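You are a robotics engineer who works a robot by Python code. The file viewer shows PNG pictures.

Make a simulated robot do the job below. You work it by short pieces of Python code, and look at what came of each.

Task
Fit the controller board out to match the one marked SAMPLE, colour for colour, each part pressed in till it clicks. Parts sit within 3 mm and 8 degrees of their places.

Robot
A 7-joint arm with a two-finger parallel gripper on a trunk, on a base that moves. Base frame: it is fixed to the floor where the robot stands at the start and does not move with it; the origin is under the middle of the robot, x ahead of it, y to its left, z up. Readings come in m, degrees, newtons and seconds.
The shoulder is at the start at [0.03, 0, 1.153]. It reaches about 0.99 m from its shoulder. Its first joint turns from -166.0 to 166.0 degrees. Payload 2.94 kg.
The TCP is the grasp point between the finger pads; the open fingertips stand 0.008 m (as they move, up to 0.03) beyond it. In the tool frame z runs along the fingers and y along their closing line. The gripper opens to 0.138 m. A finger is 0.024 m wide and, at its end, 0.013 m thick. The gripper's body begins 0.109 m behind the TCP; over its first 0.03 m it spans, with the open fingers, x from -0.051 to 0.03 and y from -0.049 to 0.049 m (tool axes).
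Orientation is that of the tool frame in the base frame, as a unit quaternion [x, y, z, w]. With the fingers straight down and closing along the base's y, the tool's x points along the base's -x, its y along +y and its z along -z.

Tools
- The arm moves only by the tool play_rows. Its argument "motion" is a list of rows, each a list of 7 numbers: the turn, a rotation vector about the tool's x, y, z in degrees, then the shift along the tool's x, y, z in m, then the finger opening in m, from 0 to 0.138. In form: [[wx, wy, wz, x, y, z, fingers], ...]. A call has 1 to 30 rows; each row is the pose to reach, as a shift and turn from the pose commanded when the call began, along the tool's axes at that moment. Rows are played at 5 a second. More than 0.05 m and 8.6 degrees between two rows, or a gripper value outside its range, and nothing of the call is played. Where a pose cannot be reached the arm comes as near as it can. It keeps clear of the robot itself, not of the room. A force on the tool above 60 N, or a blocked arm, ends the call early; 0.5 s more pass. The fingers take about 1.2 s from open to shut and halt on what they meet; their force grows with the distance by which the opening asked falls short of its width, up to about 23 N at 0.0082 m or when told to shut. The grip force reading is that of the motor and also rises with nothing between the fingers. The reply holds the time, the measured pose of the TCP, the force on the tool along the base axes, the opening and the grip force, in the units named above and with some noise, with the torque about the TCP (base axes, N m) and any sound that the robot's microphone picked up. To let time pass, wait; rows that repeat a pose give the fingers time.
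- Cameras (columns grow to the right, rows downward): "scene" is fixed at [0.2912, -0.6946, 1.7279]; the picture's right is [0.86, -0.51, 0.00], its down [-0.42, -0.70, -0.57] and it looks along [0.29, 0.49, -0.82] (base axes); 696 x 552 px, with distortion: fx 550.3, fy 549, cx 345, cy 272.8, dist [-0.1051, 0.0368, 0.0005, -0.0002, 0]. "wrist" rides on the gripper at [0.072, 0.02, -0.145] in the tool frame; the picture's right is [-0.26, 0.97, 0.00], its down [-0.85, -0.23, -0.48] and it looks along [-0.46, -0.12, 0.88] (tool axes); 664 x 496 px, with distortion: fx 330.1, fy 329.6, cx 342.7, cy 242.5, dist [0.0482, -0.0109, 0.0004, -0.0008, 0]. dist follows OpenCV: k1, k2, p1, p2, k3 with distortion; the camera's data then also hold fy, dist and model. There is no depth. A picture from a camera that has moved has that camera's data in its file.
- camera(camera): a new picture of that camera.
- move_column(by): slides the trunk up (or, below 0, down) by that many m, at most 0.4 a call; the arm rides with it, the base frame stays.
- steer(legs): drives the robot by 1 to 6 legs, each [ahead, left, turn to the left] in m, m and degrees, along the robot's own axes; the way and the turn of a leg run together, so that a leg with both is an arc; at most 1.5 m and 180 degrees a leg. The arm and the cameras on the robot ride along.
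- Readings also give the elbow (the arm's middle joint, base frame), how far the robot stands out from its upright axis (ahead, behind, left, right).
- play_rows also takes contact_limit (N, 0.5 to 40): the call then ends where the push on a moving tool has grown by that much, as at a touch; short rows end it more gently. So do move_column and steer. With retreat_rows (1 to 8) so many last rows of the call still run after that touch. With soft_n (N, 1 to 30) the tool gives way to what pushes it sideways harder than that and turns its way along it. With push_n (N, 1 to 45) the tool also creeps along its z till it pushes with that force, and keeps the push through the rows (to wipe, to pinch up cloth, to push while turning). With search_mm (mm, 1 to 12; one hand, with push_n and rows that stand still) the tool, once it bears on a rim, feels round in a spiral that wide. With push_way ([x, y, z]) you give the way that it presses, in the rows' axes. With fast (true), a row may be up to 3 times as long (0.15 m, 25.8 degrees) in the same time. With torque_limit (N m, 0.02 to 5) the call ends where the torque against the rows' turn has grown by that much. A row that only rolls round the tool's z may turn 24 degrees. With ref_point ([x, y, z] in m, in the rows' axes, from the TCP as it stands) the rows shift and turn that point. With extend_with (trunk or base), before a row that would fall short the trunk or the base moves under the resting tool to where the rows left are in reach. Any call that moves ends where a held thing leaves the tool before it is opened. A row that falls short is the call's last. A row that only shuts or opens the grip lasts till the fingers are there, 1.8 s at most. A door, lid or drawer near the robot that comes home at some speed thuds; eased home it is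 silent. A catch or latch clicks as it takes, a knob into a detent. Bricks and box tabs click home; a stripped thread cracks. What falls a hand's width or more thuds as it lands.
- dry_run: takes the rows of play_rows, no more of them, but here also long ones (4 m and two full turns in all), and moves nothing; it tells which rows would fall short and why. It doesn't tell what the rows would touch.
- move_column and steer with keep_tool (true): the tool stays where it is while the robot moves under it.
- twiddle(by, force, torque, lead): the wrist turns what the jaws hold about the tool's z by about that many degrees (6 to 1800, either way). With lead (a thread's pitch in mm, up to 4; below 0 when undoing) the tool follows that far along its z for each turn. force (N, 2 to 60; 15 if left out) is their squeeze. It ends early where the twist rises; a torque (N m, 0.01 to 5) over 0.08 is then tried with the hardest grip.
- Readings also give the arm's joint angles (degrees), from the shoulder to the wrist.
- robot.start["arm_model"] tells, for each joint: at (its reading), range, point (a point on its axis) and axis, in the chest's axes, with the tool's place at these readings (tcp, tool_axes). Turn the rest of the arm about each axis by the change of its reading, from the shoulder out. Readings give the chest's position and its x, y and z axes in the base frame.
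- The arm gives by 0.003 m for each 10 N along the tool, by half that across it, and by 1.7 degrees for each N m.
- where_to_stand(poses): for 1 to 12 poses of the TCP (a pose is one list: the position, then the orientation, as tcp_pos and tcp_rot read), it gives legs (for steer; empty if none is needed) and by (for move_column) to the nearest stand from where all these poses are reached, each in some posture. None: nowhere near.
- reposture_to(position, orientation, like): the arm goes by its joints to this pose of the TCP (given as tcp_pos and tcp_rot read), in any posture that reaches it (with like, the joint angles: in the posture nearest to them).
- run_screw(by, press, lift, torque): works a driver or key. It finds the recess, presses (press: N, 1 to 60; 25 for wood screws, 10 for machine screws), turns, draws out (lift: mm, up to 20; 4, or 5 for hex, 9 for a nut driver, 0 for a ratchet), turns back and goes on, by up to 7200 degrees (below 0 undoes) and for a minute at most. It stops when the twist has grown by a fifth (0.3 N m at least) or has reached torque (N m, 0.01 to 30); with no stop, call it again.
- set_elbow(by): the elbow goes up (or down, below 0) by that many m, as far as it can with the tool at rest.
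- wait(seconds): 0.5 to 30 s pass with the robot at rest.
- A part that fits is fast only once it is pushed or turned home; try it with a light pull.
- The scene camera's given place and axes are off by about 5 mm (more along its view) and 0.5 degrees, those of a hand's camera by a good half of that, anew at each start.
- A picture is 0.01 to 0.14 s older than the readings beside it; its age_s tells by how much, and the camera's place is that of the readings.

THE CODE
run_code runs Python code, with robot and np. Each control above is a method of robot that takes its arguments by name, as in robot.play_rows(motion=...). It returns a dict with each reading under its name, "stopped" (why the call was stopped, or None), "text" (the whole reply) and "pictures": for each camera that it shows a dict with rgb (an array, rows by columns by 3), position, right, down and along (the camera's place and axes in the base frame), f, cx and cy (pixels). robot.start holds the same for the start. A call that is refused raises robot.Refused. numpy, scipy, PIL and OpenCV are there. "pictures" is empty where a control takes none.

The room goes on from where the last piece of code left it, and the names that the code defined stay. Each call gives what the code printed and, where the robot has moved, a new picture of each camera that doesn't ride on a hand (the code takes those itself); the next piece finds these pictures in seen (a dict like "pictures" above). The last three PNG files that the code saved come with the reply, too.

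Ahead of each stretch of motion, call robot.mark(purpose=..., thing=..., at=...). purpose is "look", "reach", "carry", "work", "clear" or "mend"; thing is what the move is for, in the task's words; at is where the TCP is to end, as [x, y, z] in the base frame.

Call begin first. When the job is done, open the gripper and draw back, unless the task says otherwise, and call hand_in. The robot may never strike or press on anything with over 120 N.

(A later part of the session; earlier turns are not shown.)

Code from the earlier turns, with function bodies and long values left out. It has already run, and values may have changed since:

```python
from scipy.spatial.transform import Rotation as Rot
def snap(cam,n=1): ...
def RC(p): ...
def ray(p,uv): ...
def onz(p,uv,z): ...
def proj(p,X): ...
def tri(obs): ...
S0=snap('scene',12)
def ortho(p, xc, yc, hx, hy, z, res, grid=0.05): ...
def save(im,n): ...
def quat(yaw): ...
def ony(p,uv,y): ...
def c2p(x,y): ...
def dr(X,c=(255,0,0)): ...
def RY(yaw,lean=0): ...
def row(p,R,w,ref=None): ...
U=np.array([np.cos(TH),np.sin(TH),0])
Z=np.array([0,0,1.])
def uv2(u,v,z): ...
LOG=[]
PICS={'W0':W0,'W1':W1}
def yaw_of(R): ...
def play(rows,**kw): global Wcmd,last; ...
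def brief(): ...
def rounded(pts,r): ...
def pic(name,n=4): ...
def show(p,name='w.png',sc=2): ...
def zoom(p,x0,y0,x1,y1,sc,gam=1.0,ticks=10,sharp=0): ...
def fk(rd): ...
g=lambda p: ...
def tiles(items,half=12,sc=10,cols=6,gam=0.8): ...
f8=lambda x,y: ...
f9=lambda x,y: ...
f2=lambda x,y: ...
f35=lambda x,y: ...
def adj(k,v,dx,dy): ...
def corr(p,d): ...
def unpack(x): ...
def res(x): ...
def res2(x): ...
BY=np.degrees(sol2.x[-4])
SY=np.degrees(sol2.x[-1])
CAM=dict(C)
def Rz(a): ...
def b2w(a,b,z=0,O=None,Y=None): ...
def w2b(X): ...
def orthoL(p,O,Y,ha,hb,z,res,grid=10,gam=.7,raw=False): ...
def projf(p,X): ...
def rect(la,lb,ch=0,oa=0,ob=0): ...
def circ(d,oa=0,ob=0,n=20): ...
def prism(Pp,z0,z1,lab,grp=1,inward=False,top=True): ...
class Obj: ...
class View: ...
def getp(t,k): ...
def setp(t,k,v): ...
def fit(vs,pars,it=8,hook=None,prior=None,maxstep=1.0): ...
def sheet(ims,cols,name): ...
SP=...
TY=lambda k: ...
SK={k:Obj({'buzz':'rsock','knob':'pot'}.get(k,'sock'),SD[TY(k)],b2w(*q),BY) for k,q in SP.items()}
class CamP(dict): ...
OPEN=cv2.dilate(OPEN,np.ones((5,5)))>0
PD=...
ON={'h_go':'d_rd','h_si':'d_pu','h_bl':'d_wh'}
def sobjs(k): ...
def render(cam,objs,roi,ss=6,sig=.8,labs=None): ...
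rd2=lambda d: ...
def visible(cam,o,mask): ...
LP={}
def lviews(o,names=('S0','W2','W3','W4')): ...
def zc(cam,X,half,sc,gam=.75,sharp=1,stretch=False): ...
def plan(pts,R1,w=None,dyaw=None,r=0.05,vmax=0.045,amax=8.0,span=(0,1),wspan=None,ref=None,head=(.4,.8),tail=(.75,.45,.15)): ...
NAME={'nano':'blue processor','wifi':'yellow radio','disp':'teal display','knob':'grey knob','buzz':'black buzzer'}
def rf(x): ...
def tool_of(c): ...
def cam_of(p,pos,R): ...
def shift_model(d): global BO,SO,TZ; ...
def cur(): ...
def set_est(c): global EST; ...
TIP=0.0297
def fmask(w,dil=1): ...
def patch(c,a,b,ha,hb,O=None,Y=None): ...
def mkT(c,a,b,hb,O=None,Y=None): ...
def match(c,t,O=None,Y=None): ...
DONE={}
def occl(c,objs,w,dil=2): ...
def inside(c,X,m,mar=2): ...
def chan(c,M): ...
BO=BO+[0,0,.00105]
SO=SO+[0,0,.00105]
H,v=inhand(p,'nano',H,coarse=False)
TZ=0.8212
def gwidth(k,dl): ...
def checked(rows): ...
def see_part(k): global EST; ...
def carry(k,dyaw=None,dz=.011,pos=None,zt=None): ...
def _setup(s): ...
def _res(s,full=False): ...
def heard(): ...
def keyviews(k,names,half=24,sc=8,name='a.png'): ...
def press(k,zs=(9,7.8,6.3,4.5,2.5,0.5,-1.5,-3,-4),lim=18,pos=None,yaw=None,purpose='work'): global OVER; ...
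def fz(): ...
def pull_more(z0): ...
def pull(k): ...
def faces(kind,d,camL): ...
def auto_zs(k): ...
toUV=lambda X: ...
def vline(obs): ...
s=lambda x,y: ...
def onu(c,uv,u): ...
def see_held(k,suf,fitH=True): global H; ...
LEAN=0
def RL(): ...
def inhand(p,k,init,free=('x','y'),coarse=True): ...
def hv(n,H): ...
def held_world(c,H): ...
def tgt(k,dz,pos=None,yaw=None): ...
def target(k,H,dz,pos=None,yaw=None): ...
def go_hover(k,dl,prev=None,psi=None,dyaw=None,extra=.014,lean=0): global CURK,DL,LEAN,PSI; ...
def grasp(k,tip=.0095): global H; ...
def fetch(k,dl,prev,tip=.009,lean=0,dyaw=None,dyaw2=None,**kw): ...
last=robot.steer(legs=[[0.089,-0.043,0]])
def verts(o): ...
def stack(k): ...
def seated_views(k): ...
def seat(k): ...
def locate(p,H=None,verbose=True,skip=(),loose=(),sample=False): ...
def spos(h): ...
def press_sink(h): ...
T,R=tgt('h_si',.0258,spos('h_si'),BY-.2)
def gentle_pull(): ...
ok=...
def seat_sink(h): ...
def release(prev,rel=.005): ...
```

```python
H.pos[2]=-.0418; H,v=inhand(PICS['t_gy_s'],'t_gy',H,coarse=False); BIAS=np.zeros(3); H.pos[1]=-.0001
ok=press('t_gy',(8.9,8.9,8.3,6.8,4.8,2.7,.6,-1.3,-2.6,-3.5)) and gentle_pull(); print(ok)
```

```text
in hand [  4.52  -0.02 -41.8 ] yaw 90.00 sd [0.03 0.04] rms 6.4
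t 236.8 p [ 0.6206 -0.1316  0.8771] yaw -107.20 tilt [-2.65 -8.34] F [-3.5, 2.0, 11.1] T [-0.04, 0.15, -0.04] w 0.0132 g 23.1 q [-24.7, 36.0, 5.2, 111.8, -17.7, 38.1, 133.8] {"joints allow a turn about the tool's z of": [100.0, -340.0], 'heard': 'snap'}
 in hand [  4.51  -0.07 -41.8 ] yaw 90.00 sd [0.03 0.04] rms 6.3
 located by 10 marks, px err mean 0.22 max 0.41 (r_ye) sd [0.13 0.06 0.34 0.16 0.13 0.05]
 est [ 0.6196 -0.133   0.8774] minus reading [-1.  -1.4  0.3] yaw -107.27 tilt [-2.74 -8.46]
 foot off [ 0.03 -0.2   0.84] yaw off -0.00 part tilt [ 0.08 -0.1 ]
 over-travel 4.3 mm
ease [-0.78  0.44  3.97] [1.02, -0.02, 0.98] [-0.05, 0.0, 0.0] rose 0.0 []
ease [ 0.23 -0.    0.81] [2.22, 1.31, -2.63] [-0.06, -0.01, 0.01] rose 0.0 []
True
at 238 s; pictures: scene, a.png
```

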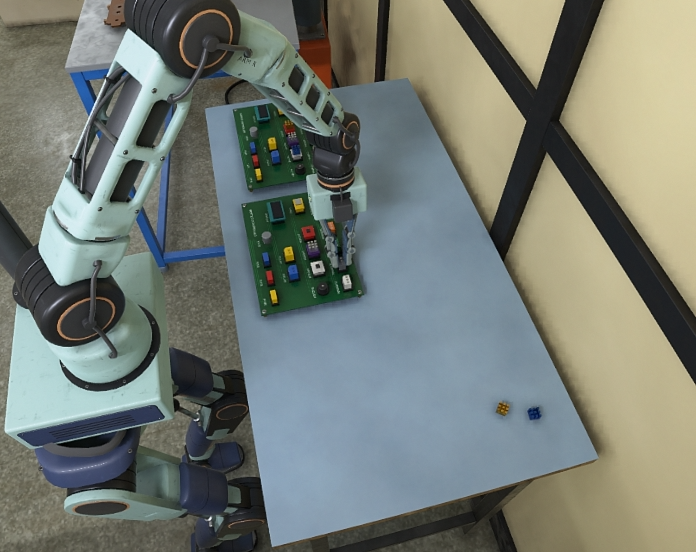

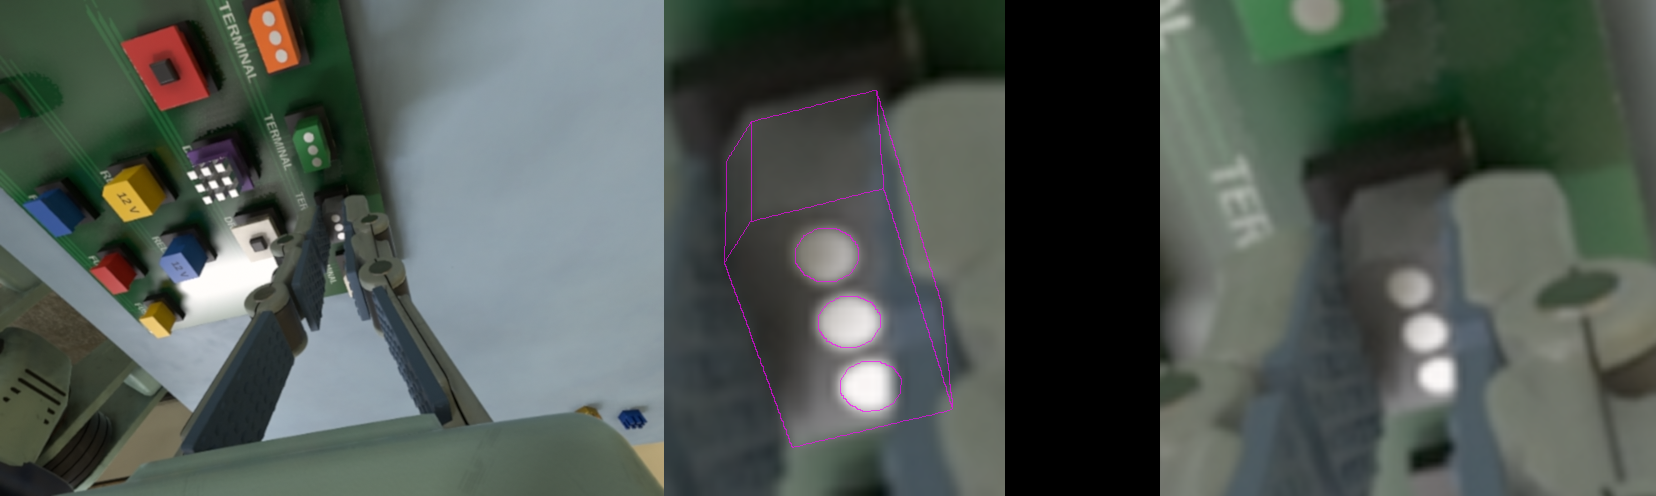

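```python
seat('t_gy')
o=DONE['d_rd']; vs=[View(CAM[n],stack('d_rd')) for n in('h_si_s','t_gy_s','t_gy_p')]; fit(vs,[(o,a) for a in('x','y','z','yaw')],5); print(w2b(o.pos),o.yaw-BY)
def grasp(k,tip=.0095):
    global H
    o=LP[k]; R=RY(o.yaw+DL,LEAN); T=o.pos+[0,0,tip]-TIP*R.apply(Z)
    rows=plan([T],R,vmax=.014,head=(.6,),tail=(.7,.25)); rows+=[rows[-1][:6]+[0.0]]
    play(rows); brief(); p=pic(k+'_g',4); GZ=.2*T[2]+.8*last['tcp_pos'][2]-.0003-TZ
    H,v=inhand(p,k,Obj(o.kind,o.d,[TIP*np.sin(np.radians(LEAN)),-.0002,-GZ],-DL))
    if last['grip_force']<15 or abs(last['width']-gwidth(k,DL))>.003: show(p,'a.png'); raise RuntimeError('grip')
fetch('h_go',0,'t_gy',tip=.004,dz=.028,pos=spos('h_go'),zt=.935)
```

```text
[25.1464 19.88    1.5703] 0.25938244422719237
released 0.0179 [-0.3, -0.3, 0.6] []
t 242.3 p [ 0.7065 -0.5318  0.8781] yaw -56.46 tilt [-0.15  0.21] F [-1.1, 0.0, 0.2] T [-0.04, 0.0, -0.02] w 0.0307 g 0.0 q [27.8, 57.5, 19.9, 69.4, -20.2, 56.6, 34.0] {"joints allow a turn about the tool's z of": [170.0, -220.0]}
 est [ 0.7069 -0.533   0.8781] minus reading [ 0.4 -1.2  0. ] yaw -56.46 tilt [-0.15  0.21]
 part yaw -56.2 -> -56.5, rms 5.7 (half-turned 5.7), off [ -1.1   1.4 -56.9]
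t 244.0 p [ 0.7045 -0.5313  0.8566] yaw -56.56 tilt [ 0.25 -0.26] F [0.2, -0.1, 1.1] T [0.03, -0.03, -0.01] w 0.0175 g 22.7 q [27.4, 59.0, 19.1, 70.4, -20.5, 53.5, 34.6] {"joints allow a turn about the tool's z of": [170.0, -230.0]}
 in hand [ -0.06  -0.17 -34.76] yaw 0.00 sd [0.05 0.05] rms 7.8
t 248.1 p [ 0.5987 -0.0328  0.8968] yaw -17.02 tilt [-0.21  0.15] F [-0.2, -0.6, -1.6] T [-0.05, 0.04, -0.02] w 0.0175 g 22.8 q [-12.6, 35.0, 30.3, 115.0, -28.2, 37.5, 61.2] {"joints allow a turn about the tool's z of": [190.0, -260.0]}
 in hand [ -0.13  -0.1  -34.76] yaw 0.00 sd [0.04 0.05] rms 10.2
 located by 25 marks, px err mean 0.16 max 0.46 (f_bl) sd [0.06 0.06 0.13 0.07 0.07 0.02]
 est [ 0.5988 -0.0336  0.8974] minus reading [ 0.1 -0.8  0.6] yaw -17.14 tilt [-0.26 -0.02]
 foot off [-2.4   0.86 27.89] yaw off 0.15 part tilt [0.26 0.02]
at 248 s; pictures: scene, b.png, a.png
```

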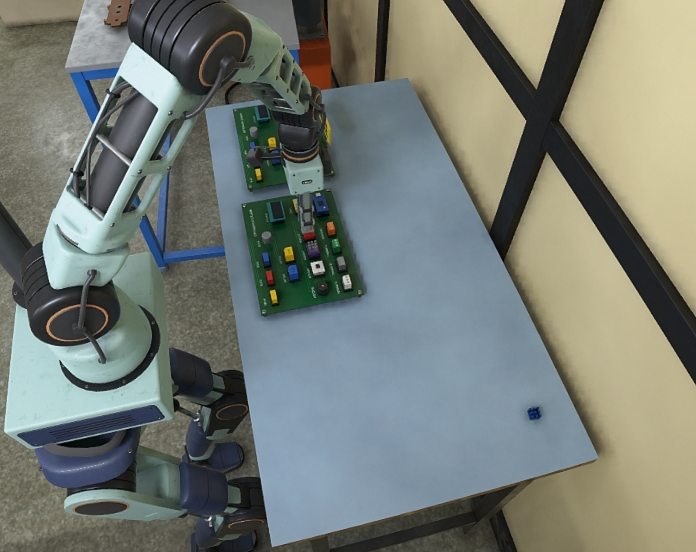

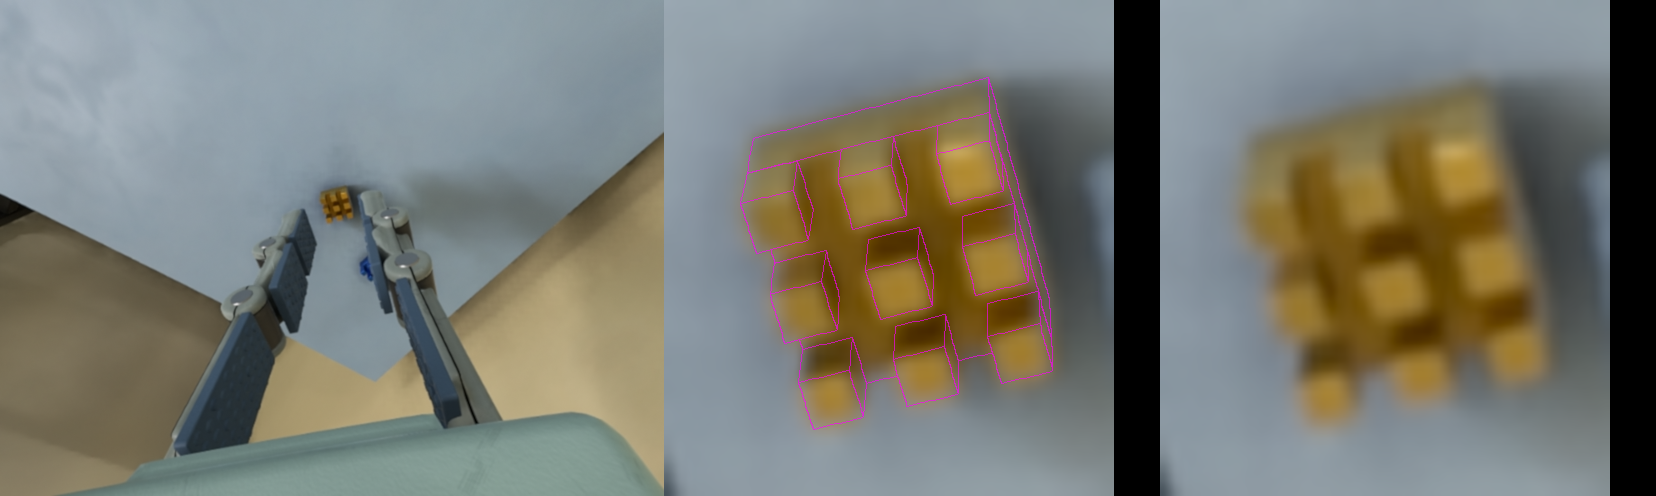

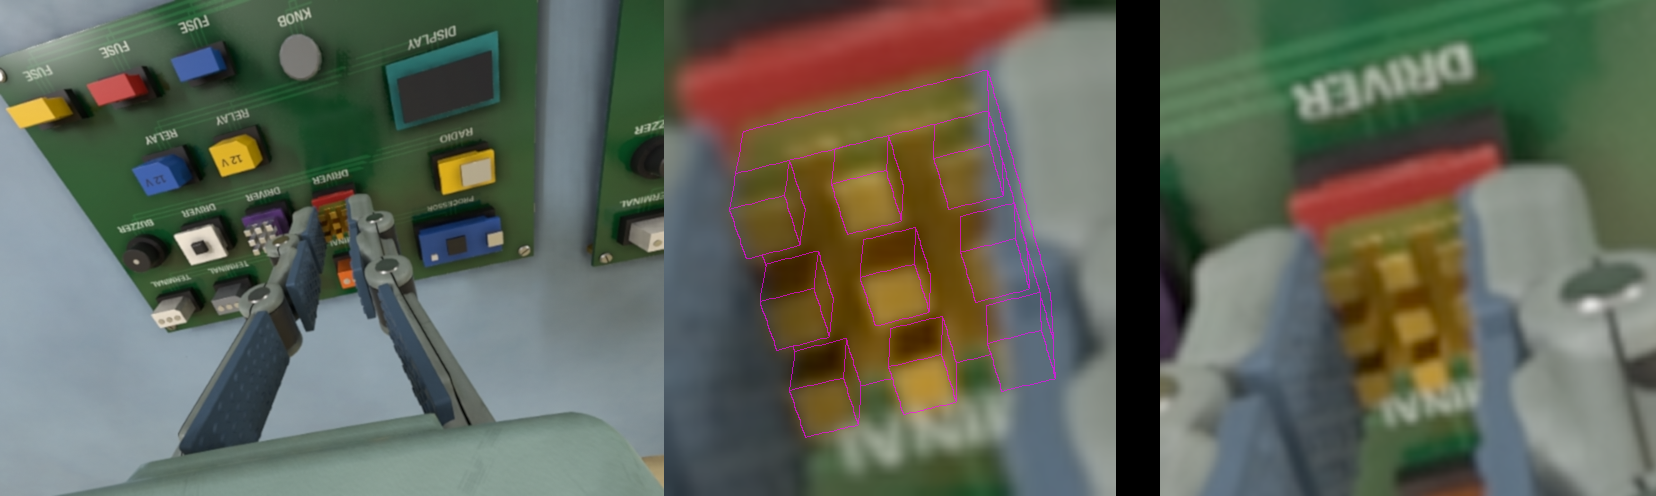

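```python
def do_sink(h):
    yw=DONE[ON[h]].yaw; T,R=tgt(h,.0243,spos(h)-U*.0002,yw)
    play(plan([T],R,head=(1,),tail=(.5,.1))); brief(); see_held(h,'_s3')
    return press(h,(23.3,22,20.5,19,17.3,15.8,14.7),pos=spos(h)-U*.0003,yaw=yw) and gentle_pull()
ok=do_sink('h_go'); print(ok)
```

```text
t 248.8 p [ 0.6015 -0.0353  0.8932] yaw -16.91 tilt [ 0.19 -0.26] F [-1.4, -0.2, 0.6] T [0.0, 0.03, 0.03] w 0.0175 g 23.0 q [-13.0, 35.4, 29.6, 114.9, -28.9, 36.9, 61.6] {"joints allow a turn about the tool's z of": [190.0, -260.0]}
 in hand [ -0.11  -0.1  -34.76] yaw 0.00 sd [0.05 0.05] rms 9.9
 located by 23 marks, px err mean 0.17 max 0.45 (f_bl) sd [0.06 0.06 0.13 0.07 0.07 0.03]
 est [ 0.6011 -0.036   0.8935] minus reading [-0.4 -0.7  0.3] yaw -17.12 tilt [ 0.08 -0.31]
 foot off [ 0.76 -0.84 24.06] yaw off 0.16 part tilt [-0.08  0.31]
t 250.5 p [ 0.6014 -0.0351  0.8867] yaw -17.02 tilt [0.05 0.34] F [-0.9, -0.4, 10.5] T [-0.1, 0.01, 0.03] w 0.0175 g 23.1 q [-13.0, 36.2, 29.3, 115.1, -29.0, 35.8, 61.4] {"joints allow a turn about the tool's z of": [190.0, -260.0], 'heard': 'snap'}
 in hand [ -0.11  -0.1  -34.76] yaw 0.00 sd [0.05 0.05] rms 9.5
 located by 22 marks, px err mean 0.16 max 0.48 (f_bl) sd [0.06 0.06 0.13 0.07 0.09 0.03]
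 est [ 0.6007 -0.0353  0.8879] minus reading [-0.7 -0.2  1.2] yaw -17.07 tilt [0.06 0.24]
 foot off [ 0.01 -0.08 18.43] yaw off 0.21 part tilt [-0.06 -0.24]
 over-travel 3.7 mm
ease [-0.2  -0.09  3.78] [1.16, -1.59, 2.64] [-0.11, -0.06, 0.03] rose 0.0 []
ease [ 0.26 -0.35  1.32] [1.11, -0.2, -2.15] [-0.07, -0.06, 0.04] rose 0.0 []
True
at 252 s; pictures: scene, a.png
```

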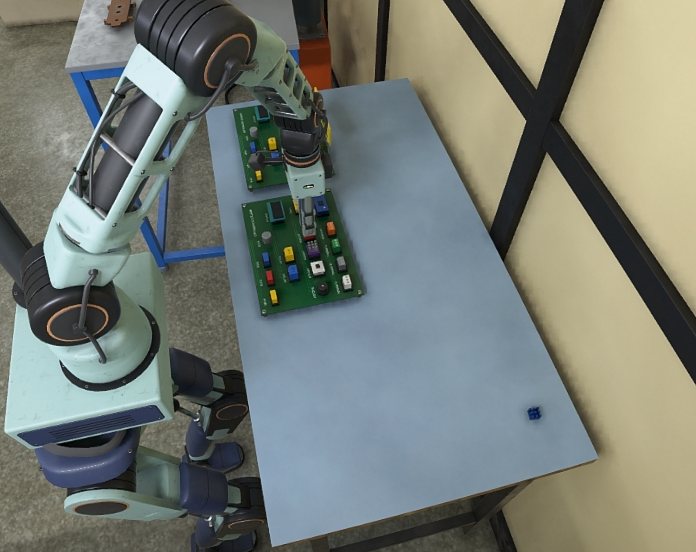

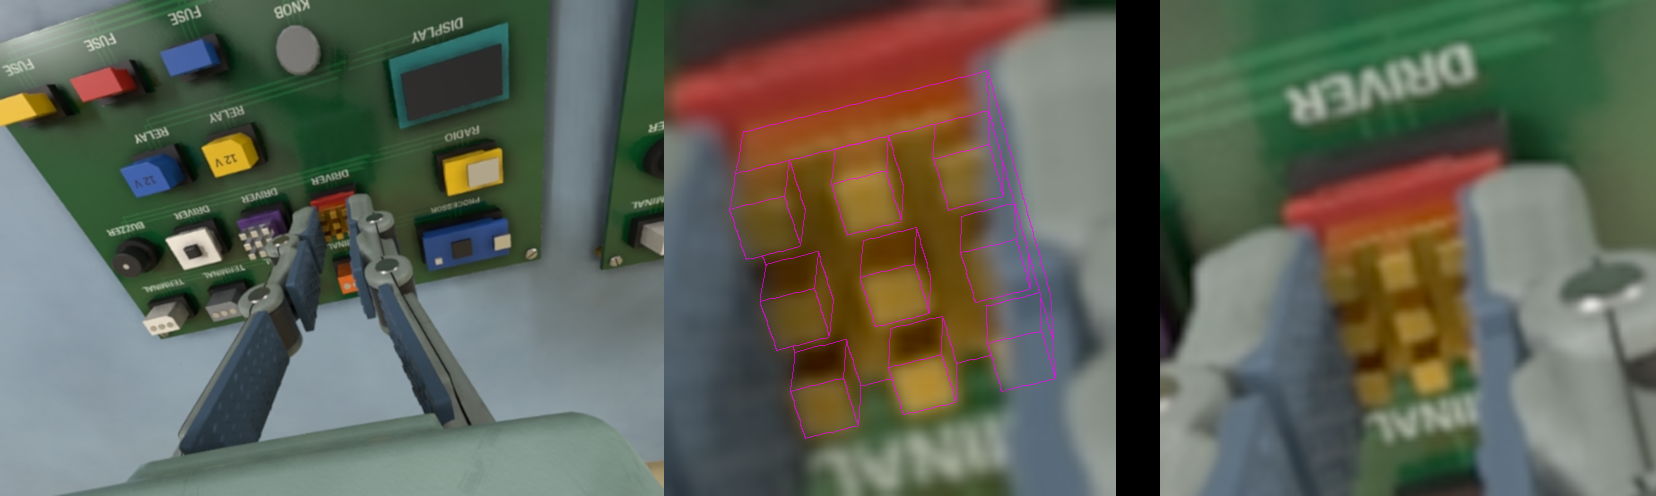

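```python
seat_sink('h_go'); ZT=0.935
fetch('h_bl',0,'h_go',tip=.004,dz=.028,pos=spos('h_bl'))
```

```text
released 0.0231 [0.1, -0.3, 0.1] []
t 256.7 p [ 0.7483 -0.5681  0.8787] yaw -23.77 tilt [ 0.06 -0.25] F [0.7, -0.5, -0.5] T [0.0, -0.02, -0.01] w 0.0316 g 0.1 q [27.1, 68.5, 25.5, 48.2, -25.7, 67.5, 0.0] {"joints allow a turn about the tool's z of": [190.0, -180.0]}
 est [ 0.7478 -0.5689  0.8787] minus reading [-0.5 -0.8  0. ] yaw -23.77 tilt [ 0.06 -0.25]
 part yaw -24.0 -> -22.5, rms 9.1 (half-turned 9.1), off [ -0.9   1.5 -57.5]
t 258.4 p [ 0.7461 -0.5664  0.854 ] yaw -22.60 tilt [ 0.11 -0.02] F [0.5, 0.2, -1.1] T [0.04, -0.02, 0.04] w 0.0173 g 22.3 q [27.1, 70.3, 25.1, 48.5, -26.0, 65.4, -1.1] {"joints allow a turn about the tool's z of": [190.0, -180.0]}
 in hand [ -1.15  -0.24 -32.68] yaw 0.00 sd [0.07 0.06] rms 7.0
t 262.2 p [ 0.5754 -0.1232  0.8975] yaw -17.14 tilt [0.03 0.23] F [-0.6, 0.3, -0.5] T [-0.02, -0.01, -0.01] w 0.0173 g 23.0 q [1.0, 30.2, 31.4, 124.4, -28.7, 32.5, 51.8] {"joints allow a turn about the tool's z of": [200.0, -260.0]}
 in hand [ -1.55  -0.04 -32.68] yaw 0.00 sd [0.05 0.05] rms 8.1
 located by 13 marks, px err mean 0.14 max 0.59 (f_rd) sd [0.08 0.07 0.22 0.1  0.14 0.03]
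 est [ 0.5751 -0.1237  0.8974] minus reading [-0.3 -0.5 -0.1] yaw -17.22 tilt [0.03 0.11]
 foot off [ 0.38 -0.04 30.04] yaw off 0.07 part tilt [-0.03 -0.11]
at 262 s; pictures: scene, b.png, a.png
```

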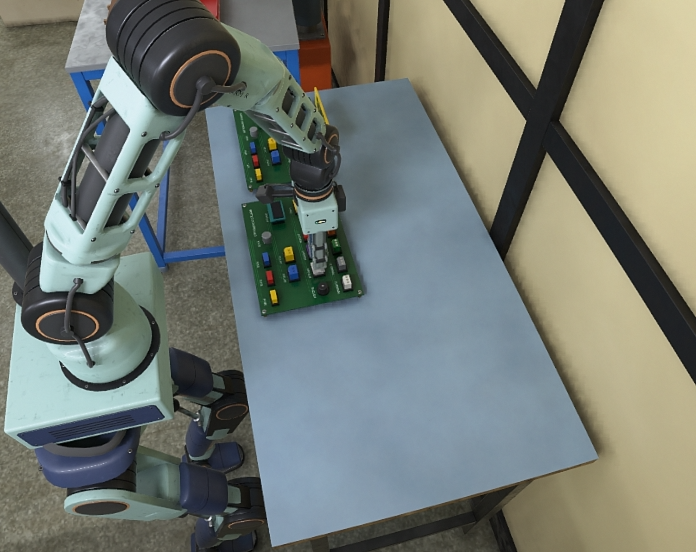

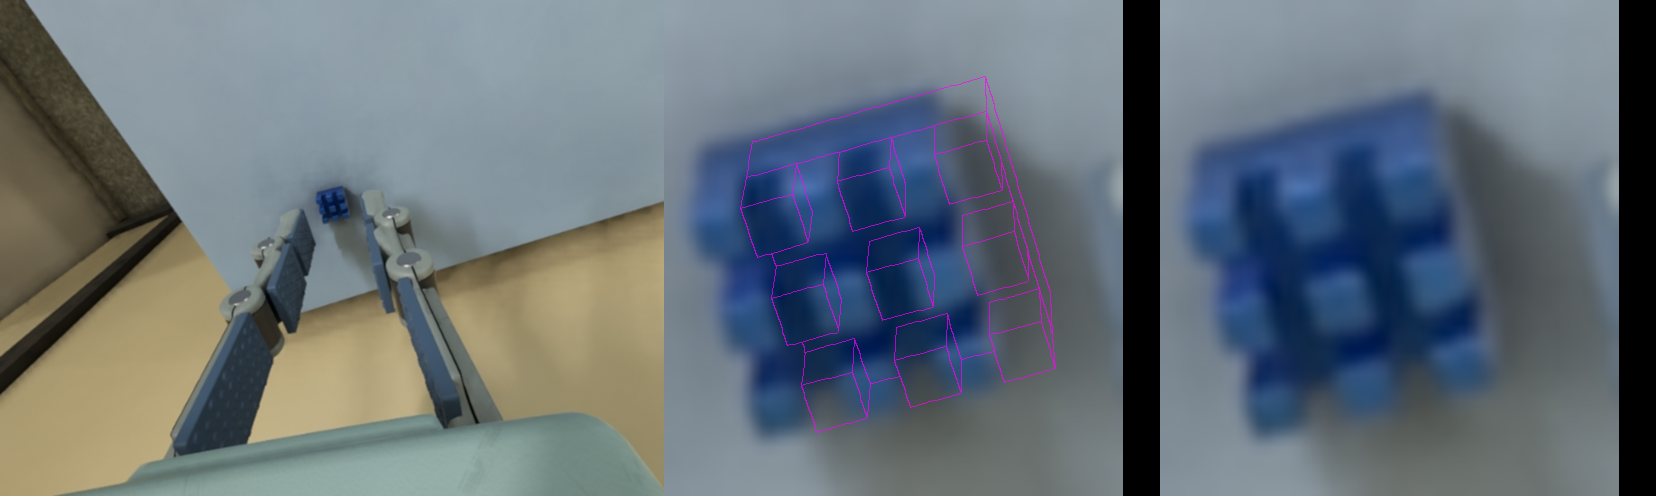

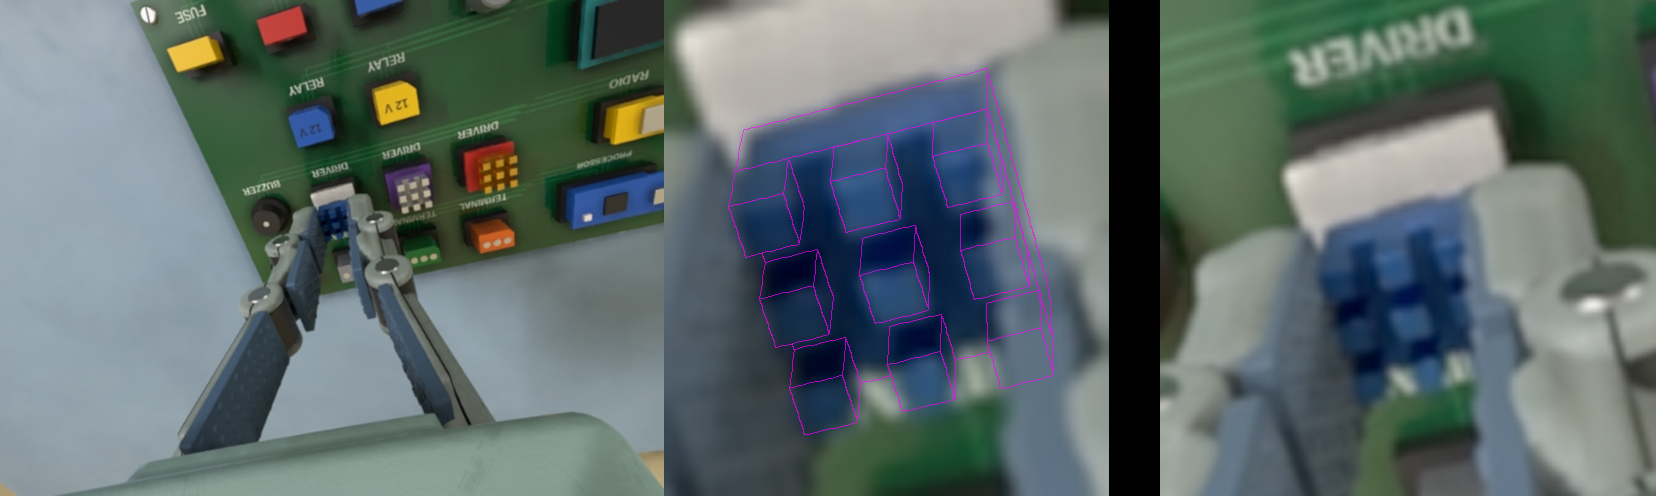

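```python
H.pos[:2]=[-.00135,-.00012]
ok=press('h_bl',(28,25.7,23.7,22,20.5,19,17.3,15.8,14.7),pos=spos('h_bl')-U*.0003,yaw=BY+.7) and gentle_pull(); print(ok)
```

```text
t 264.1 p [ 0.5744 -0.1232  0.8855] yaw -16.55 tilt [0.13 0.1 ] F [0.5, -1.9, 8.6] T [-0.06, 0.01, 0.03] w 0.0173 g 23.0 q [-0.6, 31.5, 29.8, 124.7, -30.4, 30.7, 52.9] {"joints allow a turn about the tool's z of": [200.0, -260.0], 'heard': 'snap'}
 in hand [ -1.31  -0.11 -32.68] yaw 0.00 sd [0.05 0.06] rms 6.8
 located by 12 marks, px err mean 0.18 max 0.64 (f_rd) sd [0.06 0.06 0.2  0.11 0.14 0.04]
 est [ 0.574  -0.1233  0.8861] minus reading [-0.4 -0.1  0.6] yaw -16.71 tilt [0.19 0.07]
 foot off [-0.38 -0.11 18.75] yaw off 0.57 part tilt [-0.19 -0.07]
 over-travel 4.1 mm
ease [ 0.11 -0.42  3.19] [-0.1, -0.42, -0.32] [-0.02, -0.01, -0.04] rose 0.0 []
ease [-0.02 -0.09  0.4 ] [0.19, -0.32, -0.44] [-0.01, -0.03, -0.03] rose 0.0 []
ease [ 0.04 -0.07  0.36] [0.37, -0.2, -2.94] [-0.02, -0.03, 0.0] rose 0.0 []
True
at 266 s; pictures: scene, a.png
```

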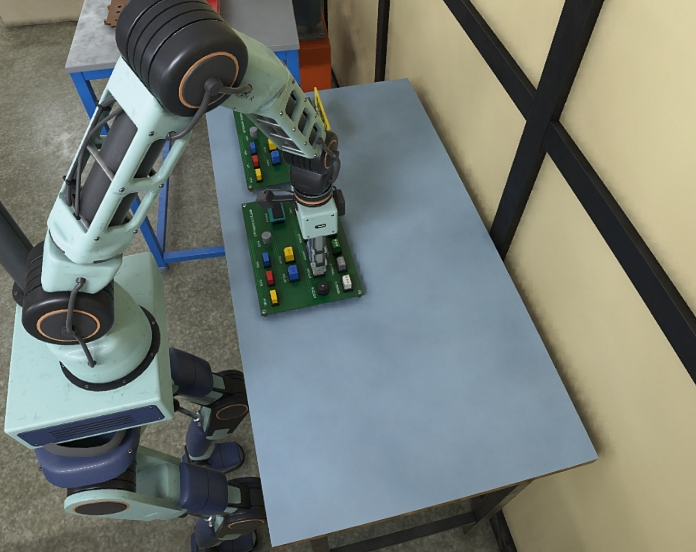

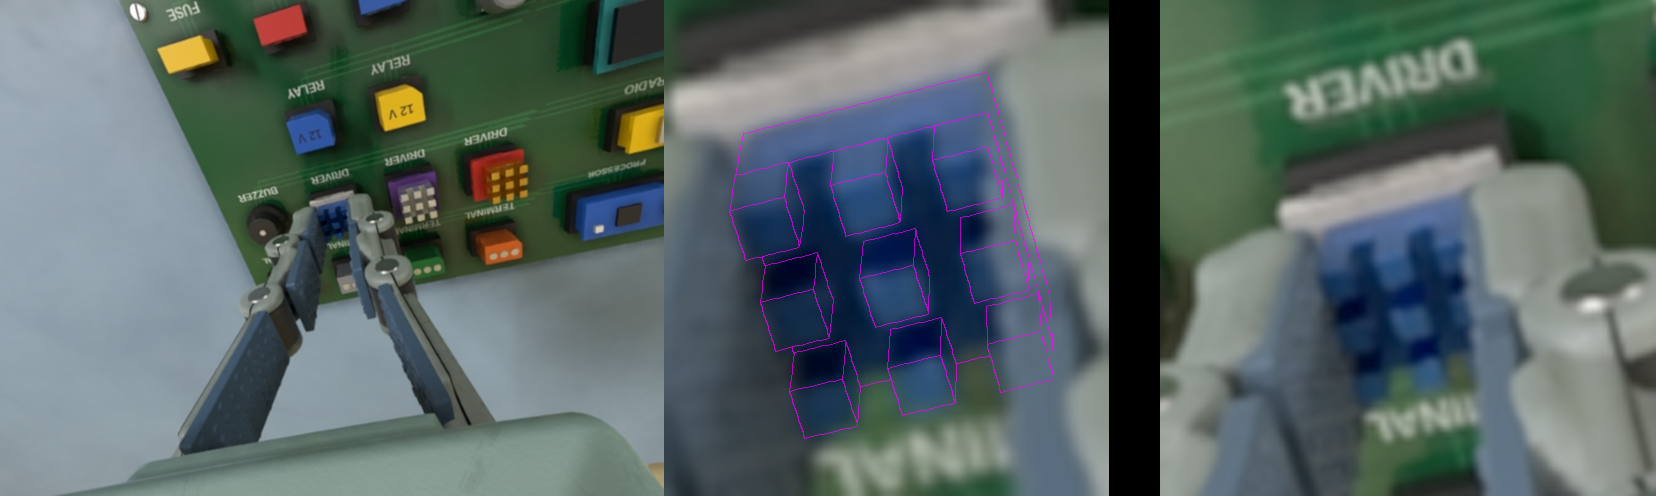

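```python
seat_sink('h_bl'); release('h_bl')
p0,R=cur(); T=uv2(0.56,0.08,1.02); robot.mark(purpose='clear',thing='controller board',at=list(T))
play(checked(plan([p0+[0,0,.07],T],RY(-17),w=.138,wspan=(.25,1),r=.035,vmax=.025))); brief()
p=pic('end',8); LEAN=0
_fm=fmask; fmask=lambda w,dil=1: OPEN
c=CAM['end']=locate(p); fmask=_fm
S4=dict(CAM['S0']); q=snap('scene',6); S4['rgbf']=q['rgbf']; S4['rgb']=q['rgb']
save(np.vstack([orthoL(c,BO,BY,105,150,20,0.3,0),orthoL(CAM['W4'],SO,SY,105,150,20,0.3,0)]),'a.png')
for k,o in DONE.items():
    kk=ON.get(k,k); os_=[SK[kk],DONE[kk]]+[DONE[h] for h in ON if ON[h]==kk]
    vs=[View(c,os_,OPEN)] if inside(c,verts(o),OPEN)>.7 else []
    vs.append(View(S4,os_)); fit(vs,[(o,a) for a in 'xyz']+([] if k in('knob','buzz') else [(o,'yaw')]),5)
    print('%-18s'%NAME[k],len(vs),np.round(w2b(o.pos)-[*SP[kk],0],1),round(o.yaw-BY,1))
print([(l['time'],l['heard']) for l in LOG if 'heard' in l][-6:],[l['stopped'] for l in LOG if l['stopped']])
save(np.hstack([zoom(S0,220,80,380,325,4,.8,0),zoom(S4,220,80,380,325,4,.8,0)]),'b.png')
```

```text
released 0.0229 [0.5, -0.4, 0.2] []
t 268.9 p [ 0.5615 -0.0859  1.0196] yaw -17.02 tilt [ 0.34 -0.05] F [-0.3, 0.4, 0.3] T [-0.02, -0.02, 0.0] w 0.1378 g 0.0 q [5.5, 13.6, 41.9, 121.3, -12.3, 48.9, 43.6] {"joints allow a turn about the tool's z of": [140.0, -260.0]}
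 located by 31 marks, px err mean 0.12 max 0.33 (f_rd) sd [0.34 0.32 0.19 0.11 0.13 0.03]
blue processor     1 [-0.4 -0.7  1.7] 0.6
orange terminal    2 [-0.1 -0.   1.2] 0.1
white driver       2 [-0.1 -0.2  0.7] 0.8
black buzzer       2 [ 0.1 -0.1  0.8] 0.0
teal display       2 [0.1 0.1 1.3] 0.0
grey knob          2 [-0.1 -0.   9.1] 0.0
blue relay         2 [ 0.  -0.1  1.5] -0.0
blue fuse          2 [-0.1 -0.1  0.9] 0.2
yellow fuse        2 [ 0.  -0.2  0.9] 0.2
white terminal     2 [-0.  -0.2  0.7] 1.1
purple driver      2 [ 0.  -0.1  1.5] -0.5
red fuse           2 [ 0.1 -0.3  1.1] 0.3
yellow radio       2 [-0.1  0.1  1.1] 0.5
green terminal     2 [-0.1 -0.2  1.2] 1.3
yellow relay       2 [ 0.2 -0.2  1.3] 0.3
red driver         2 [-0.9 -0.2  2.7] 0.8
silver heat sink   2 [ 0.1 -0.1 18. ] -0.0
grey terminal      2 [-0.1 -0.2  0.8] 0.5
gold heat sink     2 [-0.2 -0.1 19. ] 0.4
blue heat sink     2 [ 0.1  0.  18. ] 0.9
[(219.4, 'snap'), (220.1, 'pop'), (223.7, 'snap'), (236.8, 'snap'), (250.5, 'snap'), (264.1, 'snap')] []
at 269 s; pictures: scene, a.png, b.png
```

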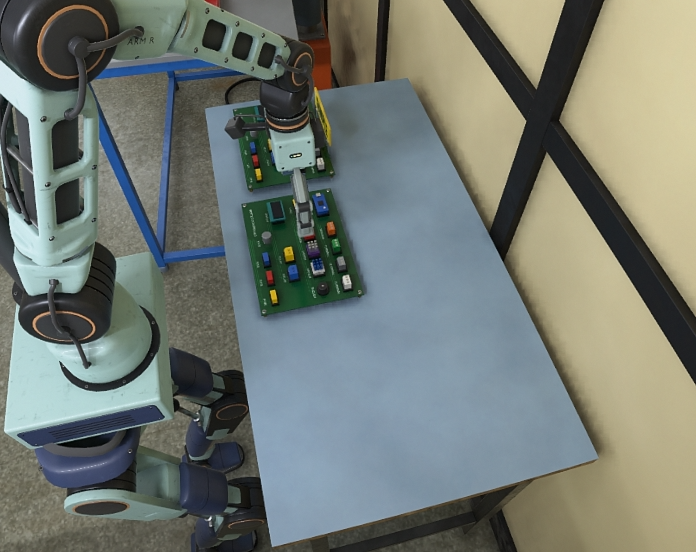

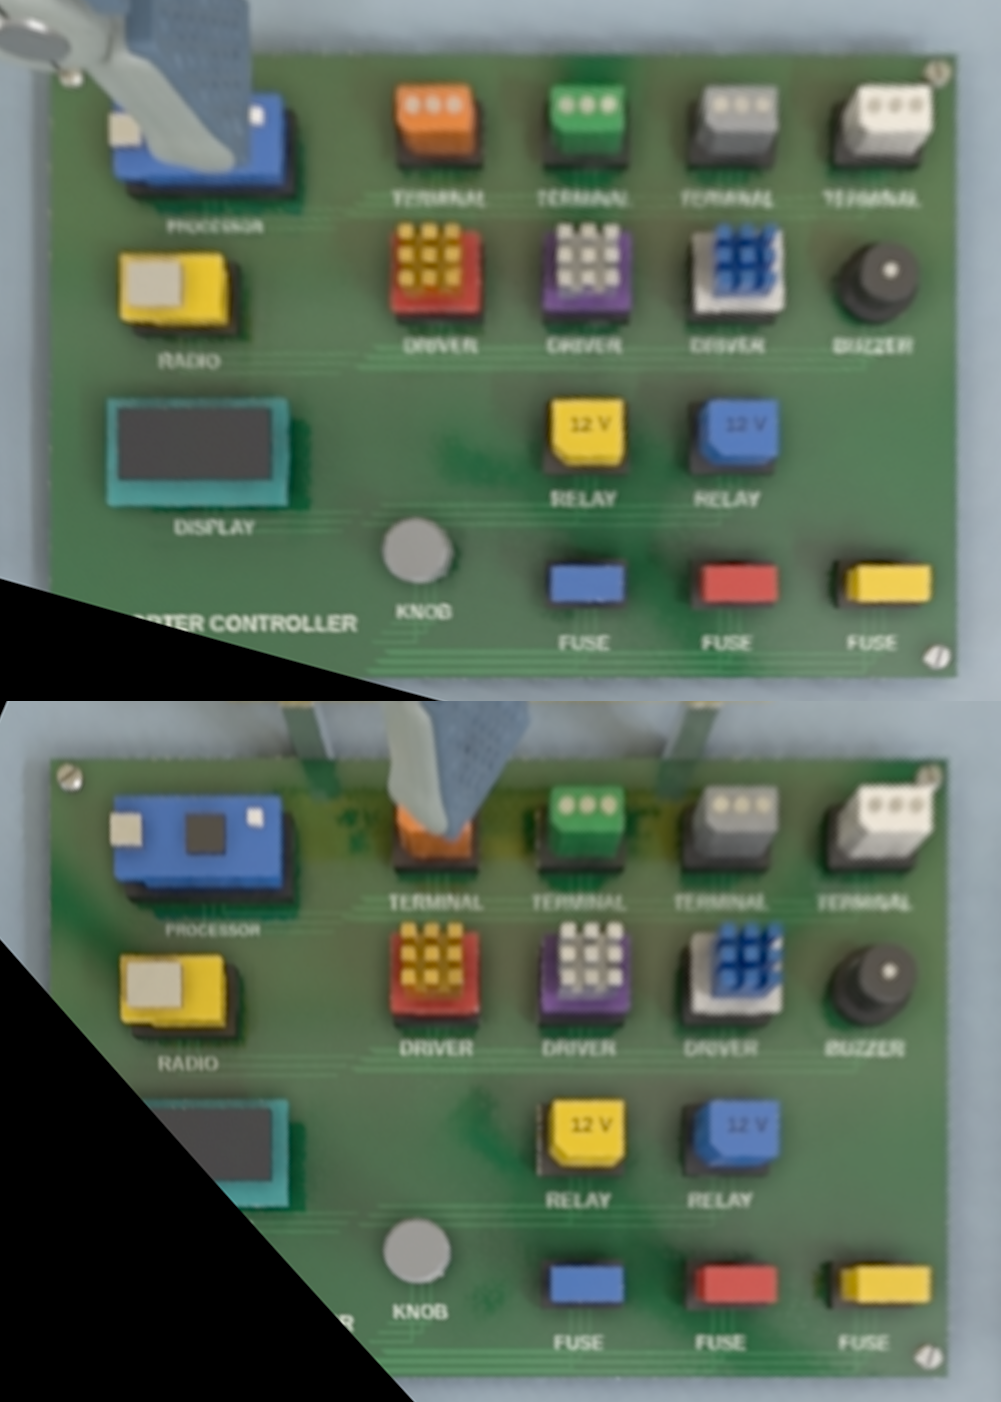

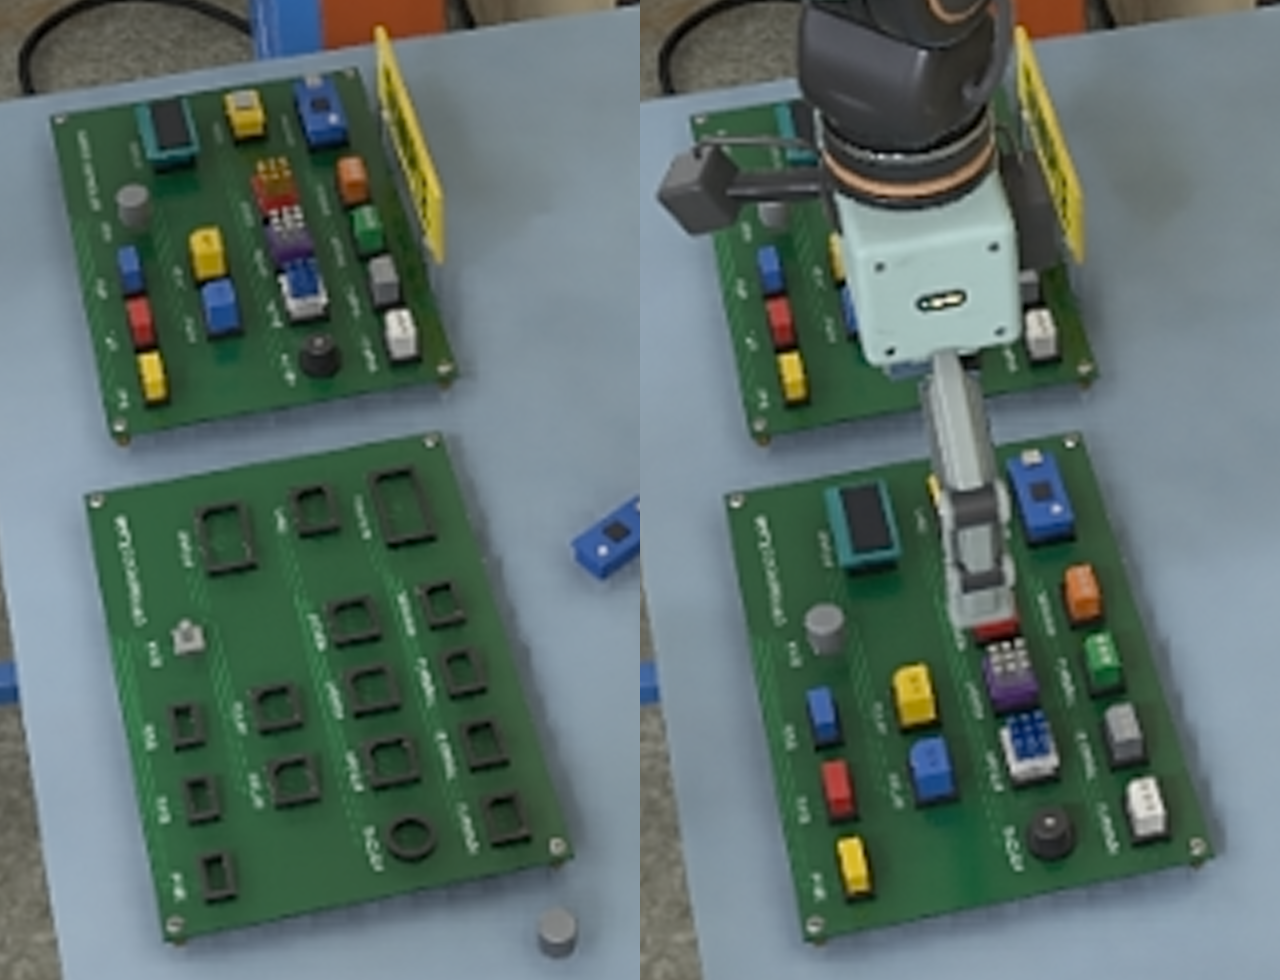

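```python
seat('d_rd'); seat_sink('h_go'); os_=[SK['d_rd'],DONE['d_rd'],DONE['h_go']]
vs=[View(CAM[n],os_) for n in('end','h_bl_s','h_bl_p')]
fit(vs,[(o,a) for o in os_[1:] for a in('x','y','z','yaw')],6)
for o in os_[1:]: print(o.kind,np.round(w2b(o.pos)-[*SP['d_rd'],0],2),round(o.yaw-BY,1))
```

```text
drv [-0.15 -0.17  1.45] 0.5
sink [-0.12 -0.14 18.65] 0.4
at 269 s; pictures: none, as the robot has not moved
```

Request:
hand_in()

```text
Handed in.
```

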